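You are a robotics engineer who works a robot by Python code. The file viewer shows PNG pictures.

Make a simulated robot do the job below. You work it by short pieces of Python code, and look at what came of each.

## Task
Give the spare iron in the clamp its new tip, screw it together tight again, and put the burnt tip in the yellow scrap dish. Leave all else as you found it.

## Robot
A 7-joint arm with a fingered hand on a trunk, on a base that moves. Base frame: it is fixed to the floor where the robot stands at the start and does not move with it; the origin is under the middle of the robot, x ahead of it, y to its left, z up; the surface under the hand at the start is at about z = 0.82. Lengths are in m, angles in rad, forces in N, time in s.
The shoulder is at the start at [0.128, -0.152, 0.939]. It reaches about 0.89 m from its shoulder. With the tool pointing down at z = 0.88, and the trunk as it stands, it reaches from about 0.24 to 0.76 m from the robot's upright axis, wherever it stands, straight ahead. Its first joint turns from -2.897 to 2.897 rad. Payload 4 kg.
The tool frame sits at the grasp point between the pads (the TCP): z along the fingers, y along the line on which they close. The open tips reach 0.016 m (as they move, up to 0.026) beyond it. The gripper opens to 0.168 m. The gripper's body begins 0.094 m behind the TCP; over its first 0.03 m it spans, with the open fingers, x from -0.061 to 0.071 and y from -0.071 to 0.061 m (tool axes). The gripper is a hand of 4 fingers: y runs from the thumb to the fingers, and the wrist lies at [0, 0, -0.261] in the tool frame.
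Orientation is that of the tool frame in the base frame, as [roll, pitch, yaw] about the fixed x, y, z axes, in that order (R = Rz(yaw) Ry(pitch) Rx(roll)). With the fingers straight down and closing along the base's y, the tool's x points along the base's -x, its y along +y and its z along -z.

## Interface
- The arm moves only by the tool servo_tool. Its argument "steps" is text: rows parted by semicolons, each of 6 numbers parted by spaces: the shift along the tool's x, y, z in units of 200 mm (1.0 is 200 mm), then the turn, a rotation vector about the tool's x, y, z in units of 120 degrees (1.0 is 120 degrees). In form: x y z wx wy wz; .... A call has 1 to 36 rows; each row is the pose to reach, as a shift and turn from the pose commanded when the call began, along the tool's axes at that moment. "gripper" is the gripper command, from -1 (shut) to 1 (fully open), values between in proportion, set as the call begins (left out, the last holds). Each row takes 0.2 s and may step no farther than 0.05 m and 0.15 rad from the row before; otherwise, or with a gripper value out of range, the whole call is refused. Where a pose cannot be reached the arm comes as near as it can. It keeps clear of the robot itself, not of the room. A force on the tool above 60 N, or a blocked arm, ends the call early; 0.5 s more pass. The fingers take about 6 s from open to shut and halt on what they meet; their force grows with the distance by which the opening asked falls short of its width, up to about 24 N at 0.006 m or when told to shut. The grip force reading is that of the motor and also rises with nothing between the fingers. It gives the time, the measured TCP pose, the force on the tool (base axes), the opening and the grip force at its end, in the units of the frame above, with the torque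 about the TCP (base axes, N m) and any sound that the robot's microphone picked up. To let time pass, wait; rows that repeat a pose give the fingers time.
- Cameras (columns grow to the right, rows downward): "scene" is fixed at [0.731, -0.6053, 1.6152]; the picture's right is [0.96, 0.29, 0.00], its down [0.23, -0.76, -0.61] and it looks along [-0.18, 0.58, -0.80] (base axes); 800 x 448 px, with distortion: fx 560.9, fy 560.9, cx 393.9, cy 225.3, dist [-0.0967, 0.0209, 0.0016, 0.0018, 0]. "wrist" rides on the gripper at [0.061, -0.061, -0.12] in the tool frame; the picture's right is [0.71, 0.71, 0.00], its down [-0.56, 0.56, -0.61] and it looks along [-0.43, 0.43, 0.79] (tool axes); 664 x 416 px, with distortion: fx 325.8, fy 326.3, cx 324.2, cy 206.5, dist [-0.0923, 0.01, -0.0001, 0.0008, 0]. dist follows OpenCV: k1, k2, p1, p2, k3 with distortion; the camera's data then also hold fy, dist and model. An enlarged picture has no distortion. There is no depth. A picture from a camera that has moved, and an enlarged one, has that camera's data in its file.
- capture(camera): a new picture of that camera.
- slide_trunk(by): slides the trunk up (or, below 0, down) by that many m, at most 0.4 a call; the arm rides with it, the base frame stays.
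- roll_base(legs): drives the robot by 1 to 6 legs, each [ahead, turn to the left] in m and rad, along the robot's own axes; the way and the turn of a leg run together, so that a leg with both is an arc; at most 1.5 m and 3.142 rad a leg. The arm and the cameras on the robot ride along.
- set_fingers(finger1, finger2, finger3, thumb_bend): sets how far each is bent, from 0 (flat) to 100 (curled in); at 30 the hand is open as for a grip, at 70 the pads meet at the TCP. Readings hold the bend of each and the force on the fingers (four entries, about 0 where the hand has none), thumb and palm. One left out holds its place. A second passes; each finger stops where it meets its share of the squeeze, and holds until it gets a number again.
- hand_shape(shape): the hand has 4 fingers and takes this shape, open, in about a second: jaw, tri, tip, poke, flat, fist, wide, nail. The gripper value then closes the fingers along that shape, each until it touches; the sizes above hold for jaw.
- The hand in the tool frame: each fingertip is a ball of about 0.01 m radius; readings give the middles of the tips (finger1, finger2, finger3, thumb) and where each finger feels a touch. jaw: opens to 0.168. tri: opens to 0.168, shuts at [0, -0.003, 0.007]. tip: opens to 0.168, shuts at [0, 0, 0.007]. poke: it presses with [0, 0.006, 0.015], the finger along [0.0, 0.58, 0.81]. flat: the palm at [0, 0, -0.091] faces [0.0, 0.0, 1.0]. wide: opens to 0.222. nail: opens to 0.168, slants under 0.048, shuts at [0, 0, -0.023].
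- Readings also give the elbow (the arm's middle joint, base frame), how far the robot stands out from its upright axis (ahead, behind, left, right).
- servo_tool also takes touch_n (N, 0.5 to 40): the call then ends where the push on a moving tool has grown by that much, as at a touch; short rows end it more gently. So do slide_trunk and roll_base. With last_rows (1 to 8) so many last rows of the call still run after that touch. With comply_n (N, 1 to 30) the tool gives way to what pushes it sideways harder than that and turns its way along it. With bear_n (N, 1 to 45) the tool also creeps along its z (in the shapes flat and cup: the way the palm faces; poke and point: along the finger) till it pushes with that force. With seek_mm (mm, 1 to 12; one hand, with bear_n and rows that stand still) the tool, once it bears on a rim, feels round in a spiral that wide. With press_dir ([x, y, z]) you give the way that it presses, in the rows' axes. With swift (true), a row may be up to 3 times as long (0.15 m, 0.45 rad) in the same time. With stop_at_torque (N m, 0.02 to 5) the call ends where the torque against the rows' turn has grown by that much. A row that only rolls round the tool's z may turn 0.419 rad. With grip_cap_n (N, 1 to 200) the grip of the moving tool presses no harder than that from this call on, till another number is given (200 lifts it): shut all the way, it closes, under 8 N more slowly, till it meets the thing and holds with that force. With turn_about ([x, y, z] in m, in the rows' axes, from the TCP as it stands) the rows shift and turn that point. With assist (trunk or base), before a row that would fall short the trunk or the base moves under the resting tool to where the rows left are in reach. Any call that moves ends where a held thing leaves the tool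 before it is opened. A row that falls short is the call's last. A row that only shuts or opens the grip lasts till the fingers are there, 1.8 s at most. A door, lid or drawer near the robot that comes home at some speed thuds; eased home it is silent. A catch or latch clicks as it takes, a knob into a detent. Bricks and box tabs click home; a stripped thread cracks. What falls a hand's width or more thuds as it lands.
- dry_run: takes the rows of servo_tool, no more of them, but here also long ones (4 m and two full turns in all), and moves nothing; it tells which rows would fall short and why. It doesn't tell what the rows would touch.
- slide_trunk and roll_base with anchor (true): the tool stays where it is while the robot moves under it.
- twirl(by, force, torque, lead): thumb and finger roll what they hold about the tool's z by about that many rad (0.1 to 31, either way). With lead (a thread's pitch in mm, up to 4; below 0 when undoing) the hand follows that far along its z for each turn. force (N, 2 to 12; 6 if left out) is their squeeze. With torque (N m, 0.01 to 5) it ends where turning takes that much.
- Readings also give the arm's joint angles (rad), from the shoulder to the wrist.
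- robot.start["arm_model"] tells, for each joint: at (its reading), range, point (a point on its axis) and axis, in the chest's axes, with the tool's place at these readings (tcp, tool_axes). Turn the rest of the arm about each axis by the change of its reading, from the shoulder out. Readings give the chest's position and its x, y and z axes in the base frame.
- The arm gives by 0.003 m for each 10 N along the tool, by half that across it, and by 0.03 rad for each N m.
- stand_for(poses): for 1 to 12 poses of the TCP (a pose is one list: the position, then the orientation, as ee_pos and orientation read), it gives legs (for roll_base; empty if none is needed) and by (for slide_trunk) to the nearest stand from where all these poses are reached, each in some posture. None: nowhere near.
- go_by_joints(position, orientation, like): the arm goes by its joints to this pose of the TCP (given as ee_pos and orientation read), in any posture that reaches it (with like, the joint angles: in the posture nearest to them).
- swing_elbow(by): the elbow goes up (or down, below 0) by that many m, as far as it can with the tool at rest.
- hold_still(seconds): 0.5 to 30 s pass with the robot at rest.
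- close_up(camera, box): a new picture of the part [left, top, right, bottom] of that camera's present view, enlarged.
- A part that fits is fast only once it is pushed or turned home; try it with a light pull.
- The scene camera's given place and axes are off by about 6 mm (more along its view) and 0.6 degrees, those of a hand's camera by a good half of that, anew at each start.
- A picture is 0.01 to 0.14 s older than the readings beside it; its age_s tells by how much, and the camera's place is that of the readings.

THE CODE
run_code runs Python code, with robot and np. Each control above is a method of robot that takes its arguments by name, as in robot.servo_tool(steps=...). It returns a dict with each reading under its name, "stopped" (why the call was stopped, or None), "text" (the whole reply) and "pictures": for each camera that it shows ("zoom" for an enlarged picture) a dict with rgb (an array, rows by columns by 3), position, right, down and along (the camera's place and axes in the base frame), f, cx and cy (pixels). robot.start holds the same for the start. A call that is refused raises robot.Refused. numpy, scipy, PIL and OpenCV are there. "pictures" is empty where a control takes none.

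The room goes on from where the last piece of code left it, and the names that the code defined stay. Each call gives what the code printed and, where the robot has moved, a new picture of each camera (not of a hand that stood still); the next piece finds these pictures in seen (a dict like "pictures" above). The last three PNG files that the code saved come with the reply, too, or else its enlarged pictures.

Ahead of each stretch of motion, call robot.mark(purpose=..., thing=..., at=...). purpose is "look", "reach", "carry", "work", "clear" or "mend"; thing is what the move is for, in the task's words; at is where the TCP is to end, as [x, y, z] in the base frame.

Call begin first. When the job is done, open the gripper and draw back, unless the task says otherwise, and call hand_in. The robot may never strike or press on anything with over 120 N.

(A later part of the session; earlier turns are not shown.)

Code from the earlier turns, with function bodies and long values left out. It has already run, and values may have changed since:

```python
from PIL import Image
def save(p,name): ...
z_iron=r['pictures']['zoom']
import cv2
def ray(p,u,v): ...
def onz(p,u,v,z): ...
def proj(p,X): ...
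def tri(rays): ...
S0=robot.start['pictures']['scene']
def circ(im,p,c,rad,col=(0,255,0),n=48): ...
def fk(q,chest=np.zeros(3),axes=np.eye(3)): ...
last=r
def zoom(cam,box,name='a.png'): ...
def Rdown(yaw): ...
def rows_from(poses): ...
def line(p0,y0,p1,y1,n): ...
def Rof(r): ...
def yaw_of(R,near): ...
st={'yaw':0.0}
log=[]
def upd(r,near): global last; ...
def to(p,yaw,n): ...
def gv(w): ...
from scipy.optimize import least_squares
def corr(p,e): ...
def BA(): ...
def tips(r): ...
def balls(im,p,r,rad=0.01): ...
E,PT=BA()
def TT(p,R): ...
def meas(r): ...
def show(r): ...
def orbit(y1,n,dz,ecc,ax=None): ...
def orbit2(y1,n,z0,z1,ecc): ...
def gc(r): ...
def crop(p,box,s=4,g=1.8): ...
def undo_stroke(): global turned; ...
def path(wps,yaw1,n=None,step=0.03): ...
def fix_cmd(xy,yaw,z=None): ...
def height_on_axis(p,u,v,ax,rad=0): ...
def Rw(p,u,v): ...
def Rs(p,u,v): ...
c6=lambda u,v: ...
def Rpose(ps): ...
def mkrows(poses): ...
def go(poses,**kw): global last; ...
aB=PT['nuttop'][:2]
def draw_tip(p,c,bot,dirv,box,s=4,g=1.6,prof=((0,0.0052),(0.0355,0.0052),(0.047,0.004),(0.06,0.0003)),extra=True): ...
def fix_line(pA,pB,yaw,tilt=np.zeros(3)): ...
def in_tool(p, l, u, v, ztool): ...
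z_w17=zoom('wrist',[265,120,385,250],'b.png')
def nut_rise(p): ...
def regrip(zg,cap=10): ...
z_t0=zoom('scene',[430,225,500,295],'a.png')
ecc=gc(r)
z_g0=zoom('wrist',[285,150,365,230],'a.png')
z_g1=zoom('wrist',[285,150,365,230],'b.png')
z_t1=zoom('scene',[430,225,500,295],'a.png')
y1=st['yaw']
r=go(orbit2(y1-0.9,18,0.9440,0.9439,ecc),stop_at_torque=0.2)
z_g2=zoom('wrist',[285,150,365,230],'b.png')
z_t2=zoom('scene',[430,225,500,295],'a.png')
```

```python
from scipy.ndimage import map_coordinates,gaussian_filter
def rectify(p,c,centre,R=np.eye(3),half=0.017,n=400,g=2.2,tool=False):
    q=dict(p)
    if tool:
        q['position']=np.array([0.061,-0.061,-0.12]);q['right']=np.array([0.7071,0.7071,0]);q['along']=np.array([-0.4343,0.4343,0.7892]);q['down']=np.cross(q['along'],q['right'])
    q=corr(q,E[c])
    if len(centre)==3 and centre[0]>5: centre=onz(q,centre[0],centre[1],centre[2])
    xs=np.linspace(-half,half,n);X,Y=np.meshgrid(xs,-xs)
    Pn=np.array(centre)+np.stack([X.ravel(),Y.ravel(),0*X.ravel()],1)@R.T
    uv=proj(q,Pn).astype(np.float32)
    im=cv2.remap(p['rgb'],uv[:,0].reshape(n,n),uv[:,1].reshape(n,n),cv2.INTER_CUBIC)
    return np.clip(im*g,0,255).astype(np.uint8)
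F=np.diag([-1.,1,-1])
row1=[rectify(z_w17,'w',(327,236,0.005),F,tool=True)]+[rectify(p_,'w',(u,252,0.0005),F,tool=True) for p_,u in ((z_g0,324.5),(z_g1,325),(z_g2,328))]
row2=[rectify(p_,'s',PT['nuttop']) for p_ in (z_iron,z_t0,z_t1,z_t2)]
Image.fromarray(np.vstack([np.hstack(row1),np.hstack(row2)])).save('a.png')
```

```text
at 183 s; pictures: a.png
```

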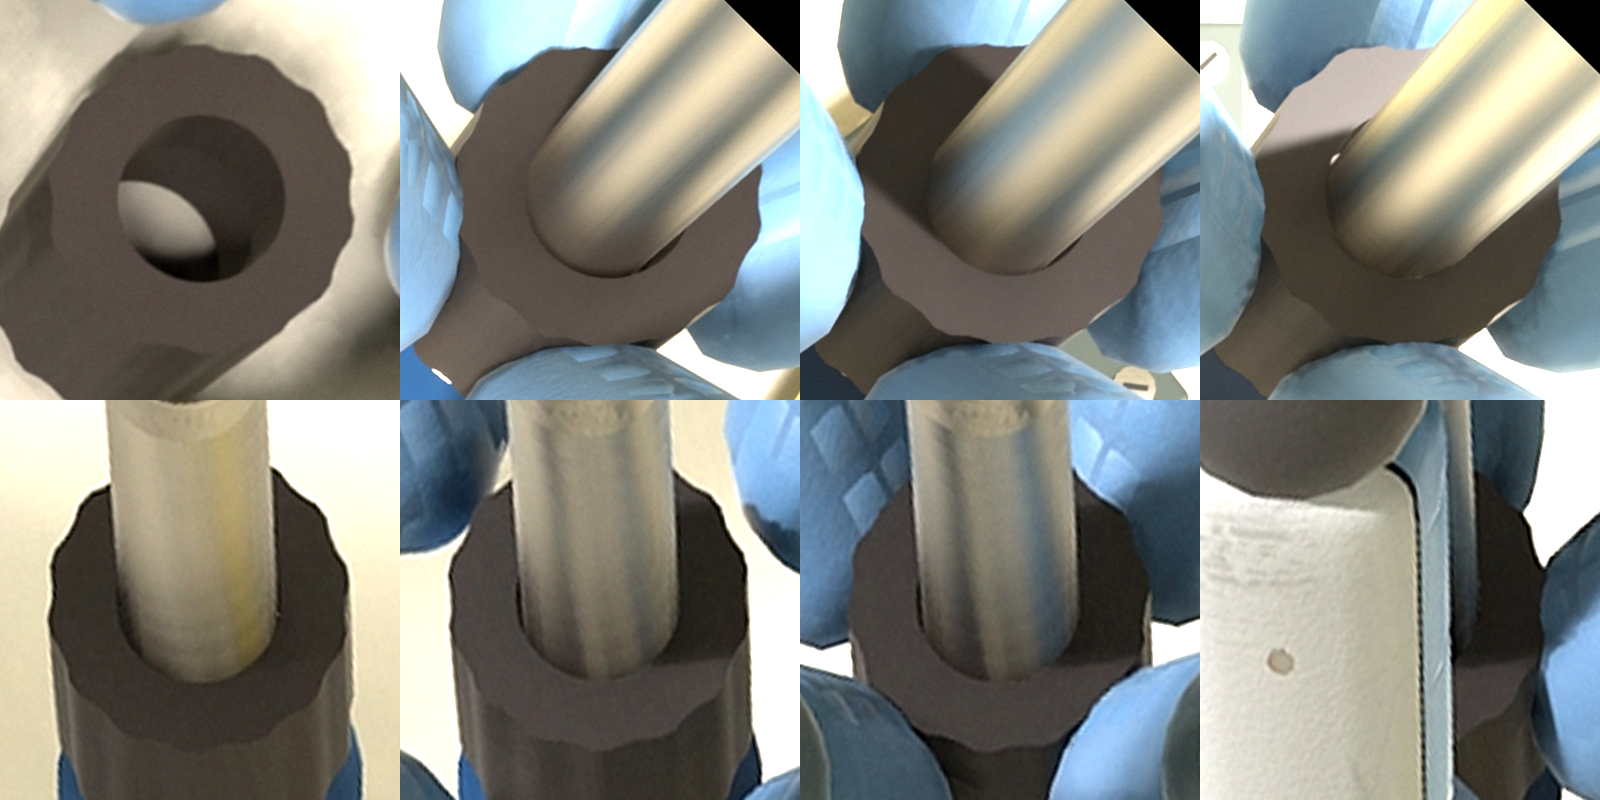

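```python
r_t2=last;y2=st['yaw']
r=go(orbit2(y2-0.21,6,0.9439,0.9439,ecc),stop_at_torque=0.1,grip_cap_n=24);show(r)
z_g3=zoom('wrist',[285,150,365,230],'b.png')
z_t3=zoom('scene',[430,225,500,295],'a.png')
row1=[rectify(p_,'w',(u,252,0.0005),F,tool=True) for p_,u in ((z_g1,325),(z_g2,328),(z_g3,328))]
row2=[rectify(p_,'s',PT['nuttop']) for p_ in (z_t1,z_t2,z_t3)]
Image.fromarray(np.vstack([np.hstack(row1),np.hstack(row2)])).save('a.png')
```

```text
clock: 183.8
ee_pos: [0.7041, -0.1271, 0.9439]
orientation: [-3.14, 0.005, -0.162]
wrist_force: [-0.1, -1.6, 0.8]
moment: [-0.04, 0.01, 0.16]
width: 0.0209
grip_force: 23.9
bend: [66.0, 65.0, 66.0, 65.0]
finger forces: [22.2, 22.6, 23.4, 0.0, 20.8, 0.0]
fingertips: [[0.0189, 0.0001, 0.0057], [-0.0001, 0.0199, 0.0053], [-0.0183, 0.0001, 0.0051], [-0.0001, -0.0173, 0.0057]]
touch: [[0.0127, 0.0011, 0.0061], [0.0004, 0.0143, 0.0064], [-0.0123, -0.0003, 0.0057], [0.0002, -0.011, 0.0061]]
joint angles: [-0.04, 0.429, 0.241, 1.927, 0.0, 0.977, 1.344]
joints allow a turn about the tool's z of: [1.745, -4.712]
stopped in row 4: the torque grew by the amount asked; the commanded pose is now the measured one
stopped stopped in row 4: the torque grew by the amount asked; the commanded pose is now the measured one | cmd [ 0.7042 -0.1274  0.9434] -3.304 meas [ 0.7042 -0.1274  0.9434] zaxis [-0.0039  0.0018 -1.    ] 
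 grip centre tool [0.0003 0.0013 0.0054] base [ 0.7043 -0.1288  0.938 ] gaps 0.0172 0.0172
at 184 s; pictures: scene, wrist, b.png, a.png
```

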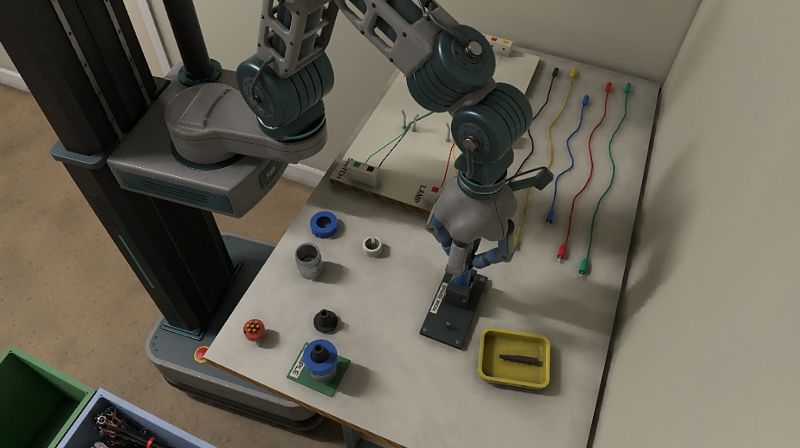

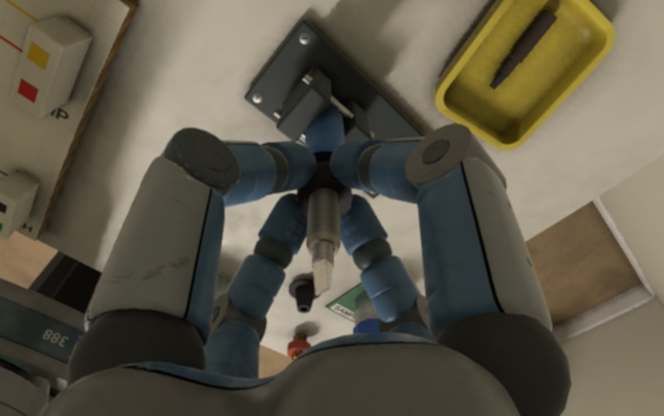

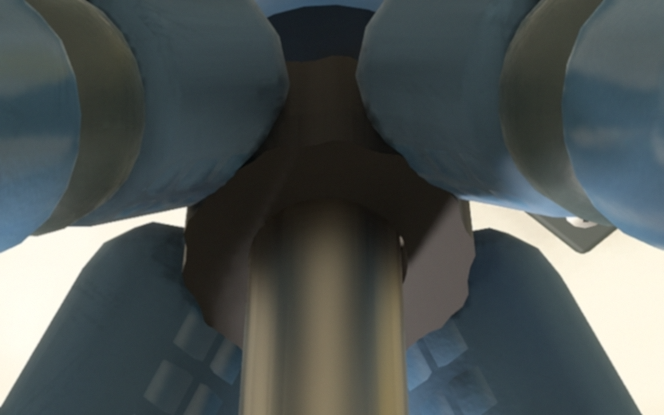

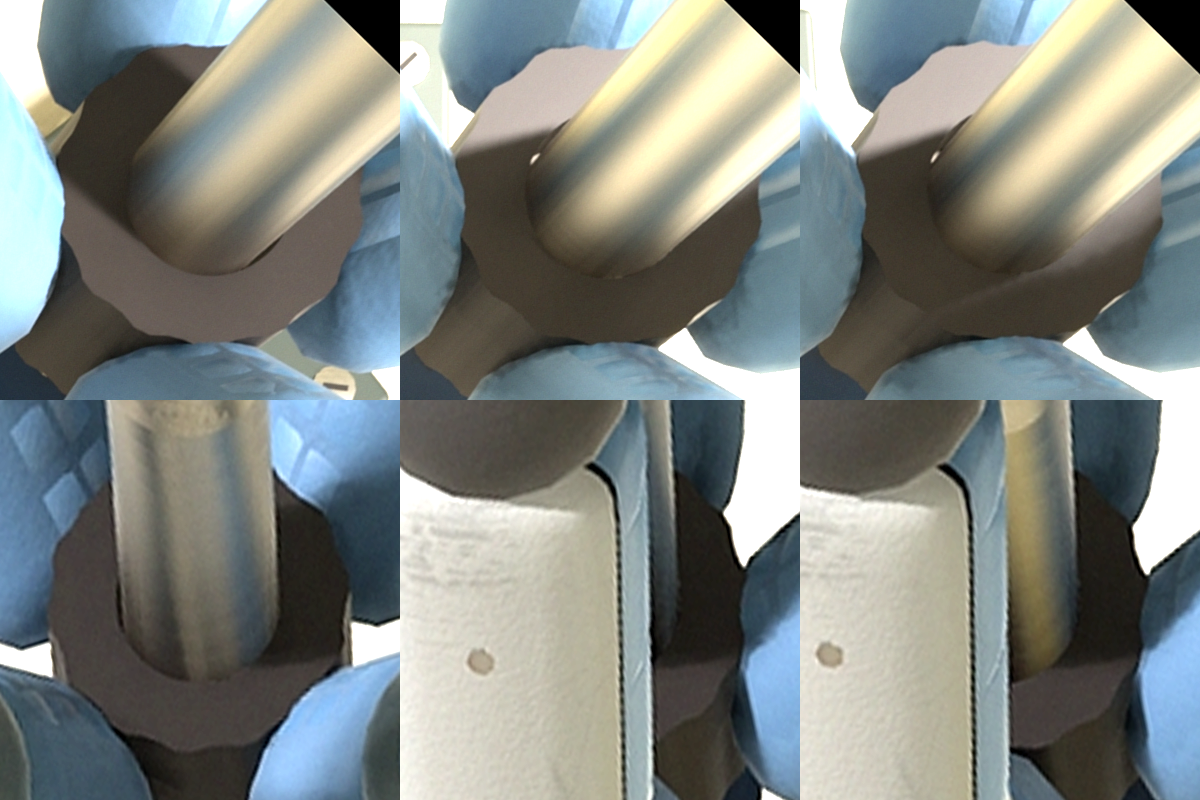

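```python
h=robot.hold_still(seconds=0.5);print(h['moment'],h['orientation'],h['ee_pos'])
last=h;st['p'],st['R']=meas(h);st['yaw']=yaw_of(st['R'],st['yaw'])
y3=st['yaw'];m0=h['moment'][2]
r=go(orbit2(y3-0.7,16,0.9438,0.9437,ecc),stop_at_torque=float(np.clip(0.28-m0,0.1,0.28)));show(r)
z_g4=zoom('wrist',[285,150,365,230],'b.png')
z_t4=zoom('scene',[430,225,500,295],'a.png')
row1=[rectify(p_,'w',(u,252,0.0005),F,tool=True) for p_,u in ((z_g2,328),(z_g3,328),(z_g4,328))]
row2=[rectify(p_,'s',PT['nuttop']) for p_ in (z_iron,z_t3,z_t4)]
Image.fromarray(np.vstack([np.hstack(row1),np.hstack(row2)])).save('a.png')
```

```text
[-0.01, 0.01, 0.17] [-3.14, 0.005, -0.164] [0.7041, -0.1271, 0.9439]
clock: 185.3
ee_pos: [0.7044, -0.1268, 0.9439]
orientation: [3.141, 0.004, -0.21]
wrist_force: [-0.6, 1.0, -0.4]
moment: [-0.02, 0.04, 0.22]
width: 0.0209
grip_force: 24.0
bend: [66.0, 65.0, 66.0, 65.0]
finger forces: [22.9, 24.5, 23.2, 0.0, 19.7, 0.0]
fingertips: [[0.0189, 0.0001, 0.0057], [-0.0001, 0.0199, 0.0053], [-0.0183, 0.0001, 0.0051], [0.0007, -0.0169, 0.0059]]
touch: [[0.0128, 0.0022, 0.0058], [-0.0004, 0.0137, 0.0057], [-0.0126, 0.0008, 0.0057], [0.0, -0.0112, 0.0059]]
joint angles: [-0.047, 0.438, 0.243, 1.923, 0.002, 0.979, 1.391]
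joints allow a turn about the tool's z of: [1.745, -4.712]
stopped in row 3: the torque grew by the amount asked; the commanded pose is now the measured one
stopped stopped in row 3: the torque grew by the amount asked; the commanded pose is now the measured one | cmd [ 0.7045 -0.1273  0.9436] -3.353 meas [ 0.7045 -0.1273  0.9436] zaxis [-0.0038  0.0003 -1.    ] 
 grip centre tool [0.0003 0.0015 0.0055] base [ 0.7044 -0.1288  0.9381] gaps 0.0172 0.0168
at 185 s; pictures: scene, wrist, b.png, a.png
```

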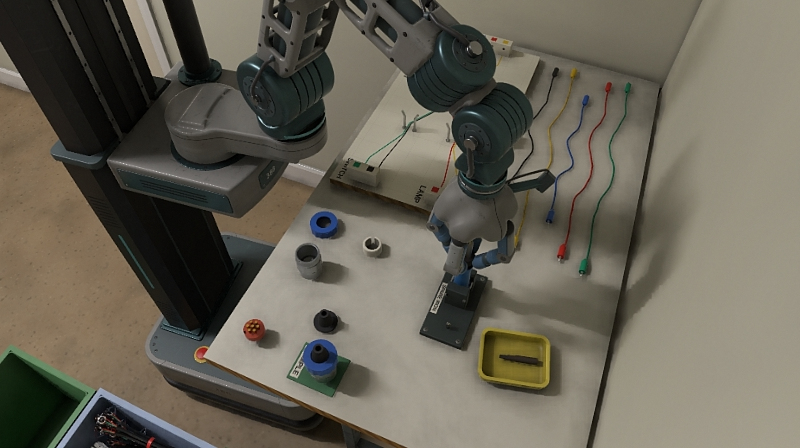

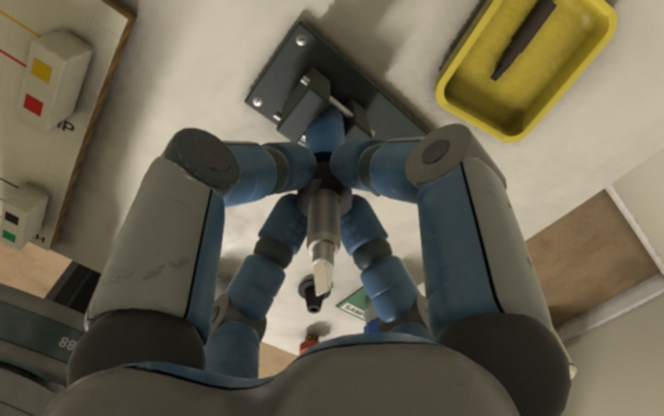

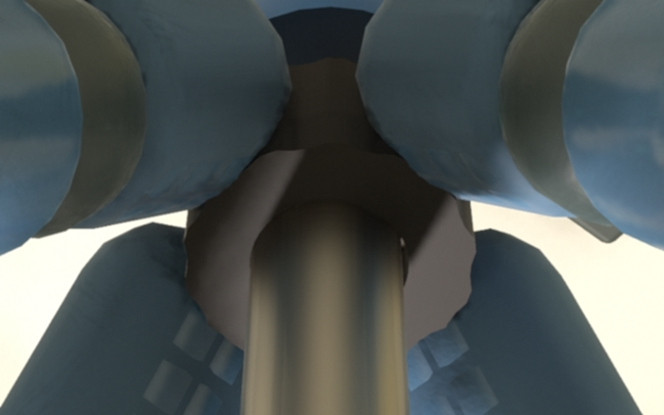

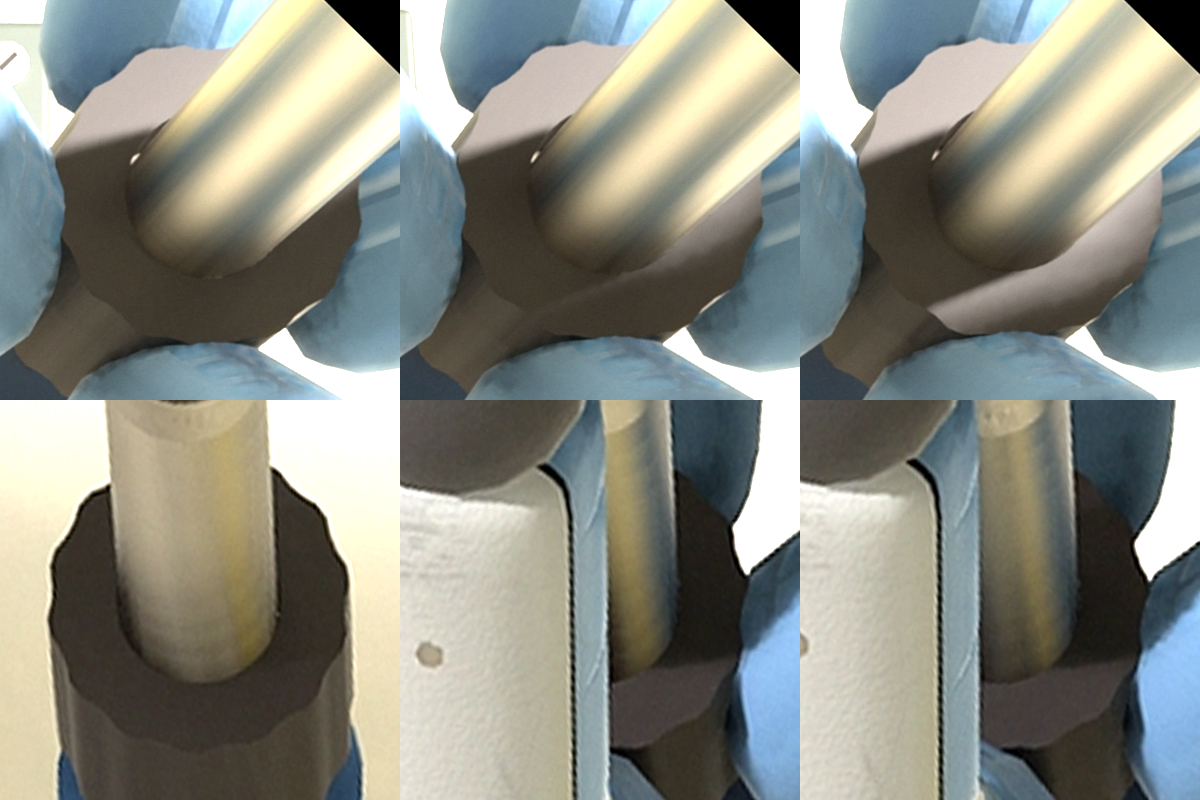

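```python
y4=st['yaw']
r=go(orbit2(y4-0.36,12,0.9438,0.9437,ecc),stop_at_torque=0.22);show(r)
z_g5=zoom('wrist',[285,150,365,230],'b.png')
z_t5=zoom('scene',[430,225,500,295],'a.png')
row1=[rectify(p_,'w',(u,252,0.0005),F,tool=True) for p_,u in ((z_g3,328),(z_g4,328),(z_g5,328))]
row2=[rectify(p_,'s',PT['nuttop']) for p_ in (z_iron,z_t4,z_t5)]
Image.fromarray(np.vstack([np.hstack(row1),np.hstack(row2)])).save('a.png')
```

```text
clock: 188.6
ee_pos: [0.7046, -0.1272, 0.9441]
orientation: [-3.139, 0.005, -0.407]
wrist_force: [0.0, -0.4, 0.3]
moment: [0.0, -0.02, 0.38]
width: 0.0198
grip_force: 23.5
bend: [66.0, 65.0, 66.0, 66.0]
finger forces: [20.6, 26.2, 21.6, 0.1, 23.5, 0.0]
fingertips: [[0.0189, 0.0001, 0.0057], [-0.0001, 0.0199, 0.0053], [-0.0183, 0.0001, 0.0051], [-0.0002, -0.0167, 0.0077]]
touch: [[0.0129, -0.0013, 0.0054], [-0.0014, 0.0141, 0.0057], [-0.012, 0.0009, 0.0057], [0.0008, -0.0114, 0.0073]]
joint angles: [-0.068, 0.471, 0.251, 1.911, -0.003, 0.984, 1.574]
joints allow a turn about the tool's z of: [1.396, -4.887]
stopped in row 8: the torque grew by the amount asked; the commanded pose is now the measured one
stopped stopped in row 8: the torque grew by the amount asked; the commanded pose is now the measured one | cmd [ 0.7049 -0.1277  0.9438] -3.547 meas [ 0.7049 -0.1277  0.9438] zaxis [-0.0035  0.0038 -1.    ] 
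 grip centre tool [0.0003 0.0016 0.006 ] base [ 0.7045 -0.1292  0.9378] gaps 0.0172 0.0166
at 189 s; pictures: scene, wrist, b.png, a.png
```

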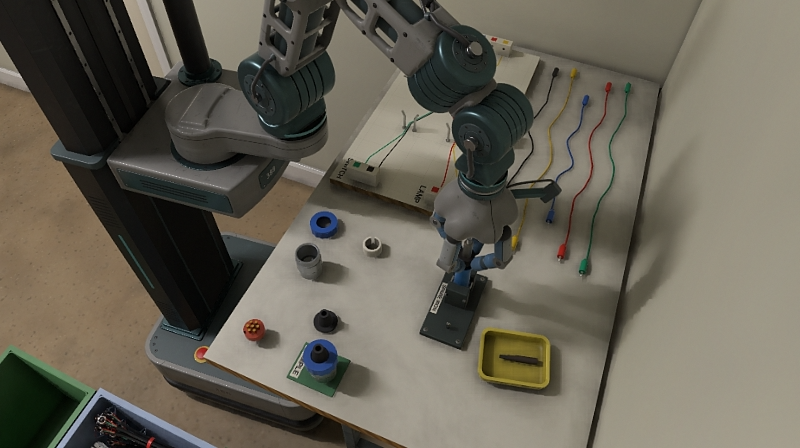

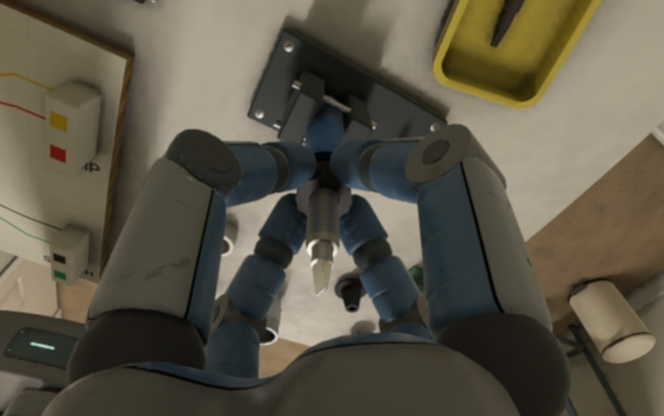

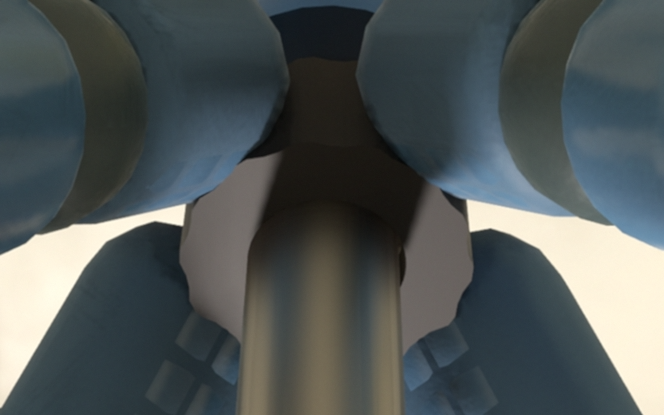

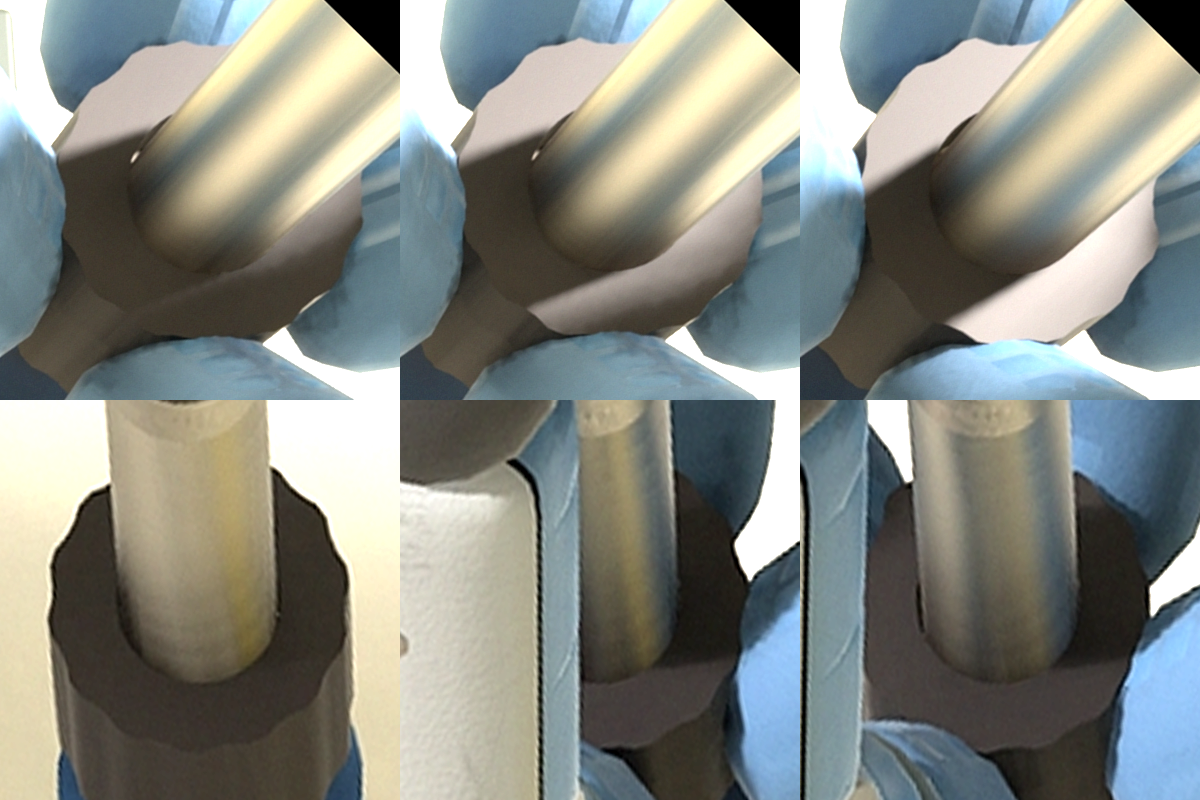

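```python
def edge_fit(p,zc,angs,r0=0.0128,span=0.0011):
    q=corr(p,E['s']);g=p['rgb'].astype(float)
    out=[]
    rr=np.linspace(r0-span,r0+span,81)
    for a in np.radians(angs):
        uv=proj(q,np.stack([aB[0]+rr*np.cos(a),aB[1]+rr*np.sin(a),zc+0*rr],1))
        v=np.stack([map_coordinates(g[...,k],[uv[:,1],uv[:,0]],order=1) for k in range(3)],1)
        d=np.linalg.norm(np.gradient(gaussian_filter(v,(5,0),mode='nearest'),axis=0),axis=1)
        out.append(rr[8+np.argmax(d[8:-8])])
    return np.array(out)
import matplotlib;matplotlib.use('Agg')
```

```text
Traceback (most recent call last):
  File "code70", line 12, in <module>
    import matplotlib;matplotlib.use('Agg')
    ^^^^^^^^^^^^^^^^^
ModuleNotFoundError: No module named 'matplotlib'
at 189 s; pictures: none, as the robot has not moved
```

```python
def fitr(p,zc,angs):
    rr=edge_fit(p,zc,angs);a=np.radians(angs)
    A=np.stack([np.ones_like(a),np.cos(15*a),np.sin(15*a)],1)
    s=least_squares(lambda x:(A@x-rr*1e3),[12.8,0,0],loss='soft_l1',f_scale=0.05).x
    return np.array([s[0],np.hypot(s[1],s[2]),np.degrees(np.arctan2(s[2],s[1]))/15%24,np.median(abs(A@s-rr*1e3))])
zn=PT['nuttop'][2]
for nm,p_ in (('first',z_iron),('t0',z_t0),('t1',z_t1),('now',z_t5)):
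    print(nm,'top front',fitr(p_,zn,np.arange(256,304,0.5)),'bottom front',fitr(p_,zn-0.0135,np.arange(268,292,0.5)))
Image.fromarray(np.vstack([crop(p_,(370,225,450,280),8,2.2) for p_ in (z_iron,z_t5)])).save('b.png')
```

```text
first top front [12.7718  0.2506  3.6513  0.0508] bottom front [13.4682  0.1324 10.7497  0.0432]
t0 top front [12.6085  0.2167  7.3681  0.0394] bottom front [13.4425  0.1637 11.184   0.0588]
t1 top front [12.809   0.177   0.4182  0.0846] bottom front [13.4612  0.121  11.4385  0.0608]
now top front [12.8332  0.2674 22.9764  0.0493] bottom front [13.1711  0.2196 21.5863  0.1429]
at 189 s; pictures: b.png
```

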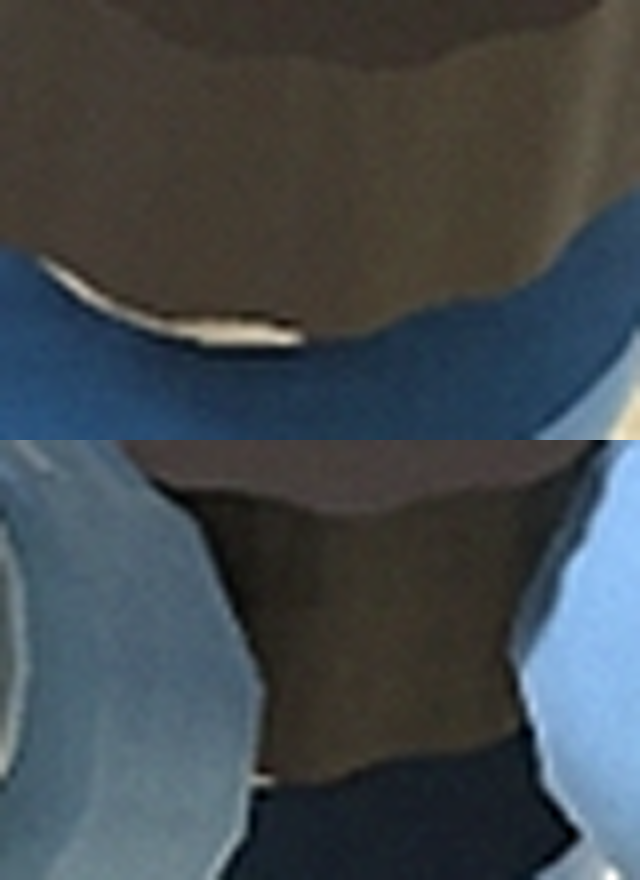

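```python
robot.mark(purpose='clear',thing='nut of the spare iron',at=[0.58,-0.13,1.09])
p=st['p'].copy();y=st['yaw']
P=[(p,y)]*3+path([[p[0],p[1],1.02],[0.675,-0.129,1.065],[0.58,-0.13,1.09]],y,10)
r=go(P,gripper=1,grip_cap_n=200);show(r)
z_end=zoom('scene',[430,225,500,295],'a.png')
print('end',fitr(z_end,zn,np.arange(256,304,0.5)),'first',fitr(z_iron,zn,np.arange(256,304,0.5)))
Image.fromarray(np.hstack([crop(z_iron,(335,35,485,300),3,1.5),crop(z_end,(335,35,485,300),3,1.5)])).save('a.png')
zoom('scene',[400,220,580,400],'b.png')
now=robot.capture(camera='scene')['pictures']['scene']
Image.fromarray(np.vstack([S0['rgb'],now['rgb']])).save('c.png')
```

```text
clock: 191.7
ee_pos: [0.5795, -0.1298, 1.09]
orientation: [-3.138, 0.0, -0.415]
wrist_force: [-0.3, -1.0, -0.4]
moment: [-0.01, 0.0, 0.03]
width: 0.1674
grip_force: 0.0
bend: [30.0, 30.0, 30.0, 29.0]
finger forces: [0.0, 0.1, 0.0, 0.0, 0.0, 0.0]
fingertips: [[0.0943, -0.0003, 0.0072], [0.0003, 0.0937, 0.0072], [-0.0933, -0.0004, 0.0068], [0.0003, -0.0928, 0.0056]]
joint angles: [-0.002, 0.583, -0.319, 2.009, -0.023, 1.452, 1.428]
joints allow a turn about the tool's z of: [1.745, -4.887]
stopped None | cmd [ 0.58 -0.13  1.09] -3.547 meas [ 0.5796 -0.1298  1.09  ] zaxis [ 0.0013  0.0029 -1.    ] 
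 grip centre tool [0.0005 0.0005 0.0067] base [ 0.5799 -0.1304  1.0833] gaps 0.1676 0.1665
end [12.8288  0.2627 22.6239  0.0437] first [12.7718  0.2506  3.6513  0.0508]
at 192 s; pictures: scene, wrist, a.png, b.png, c.png
```

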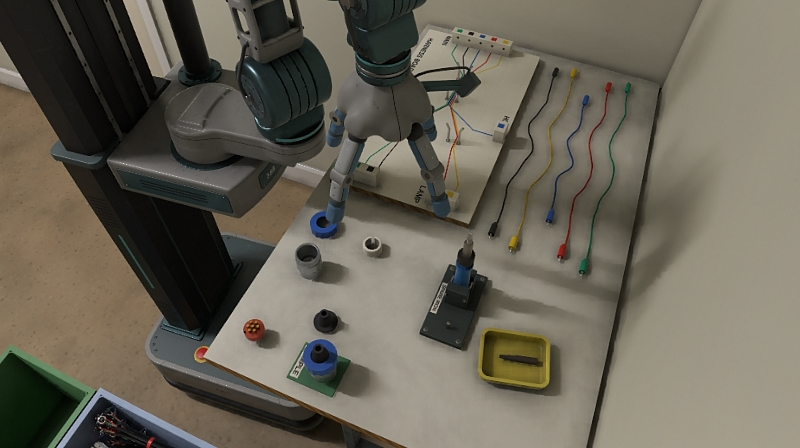

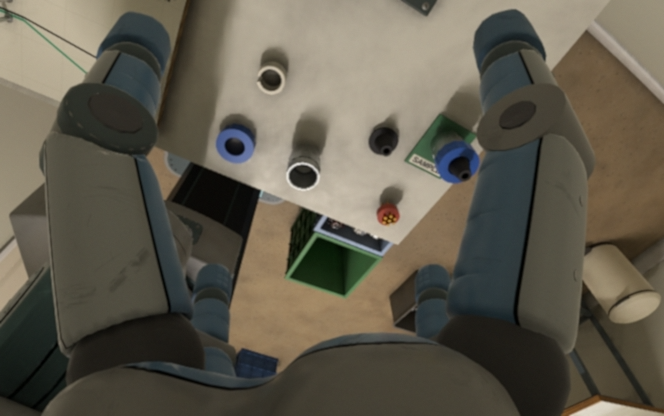

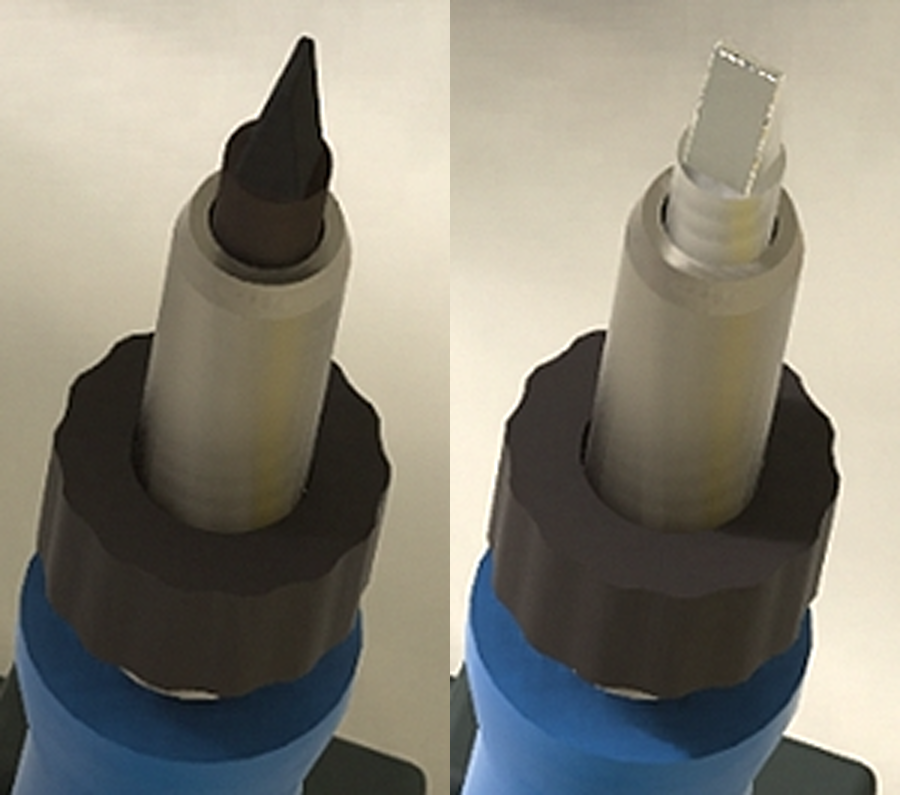

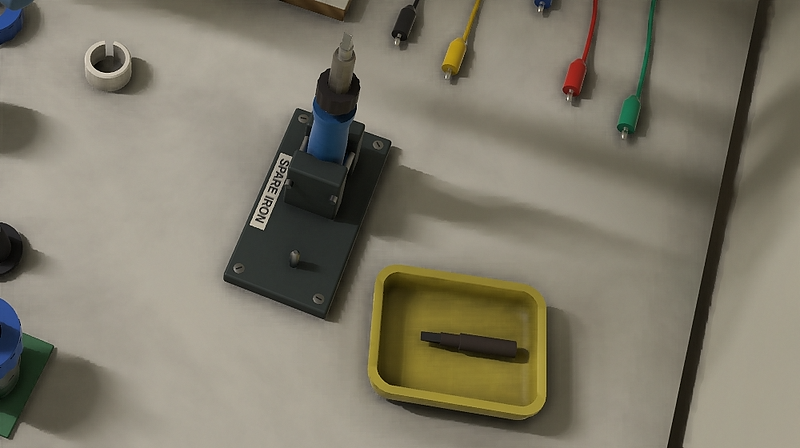

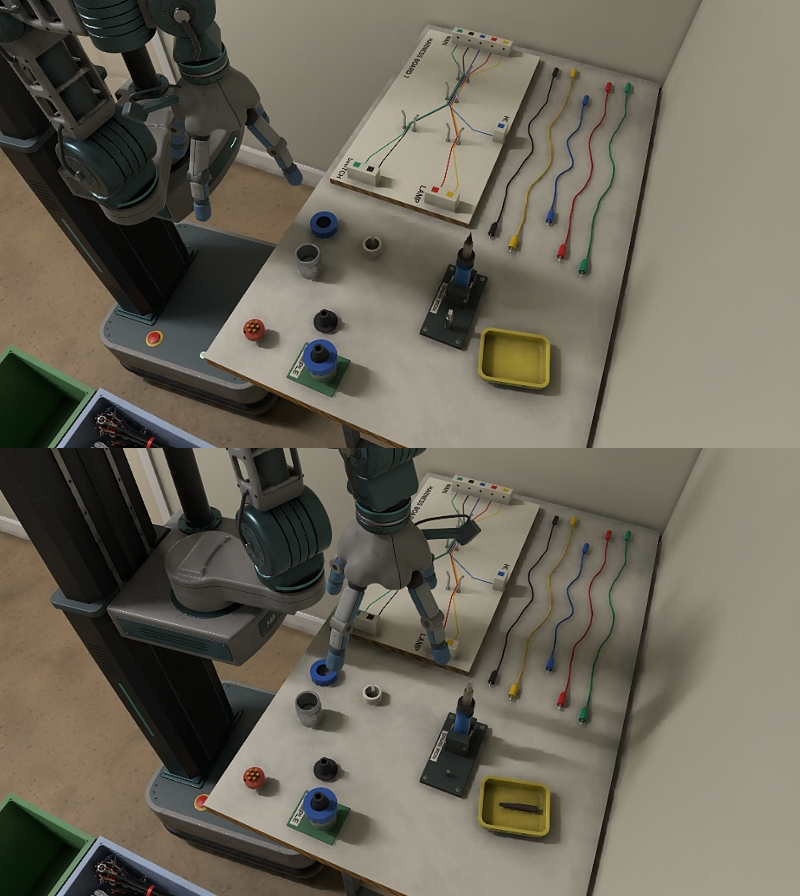

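Request:
hand_in()

```text
Handed in.
```

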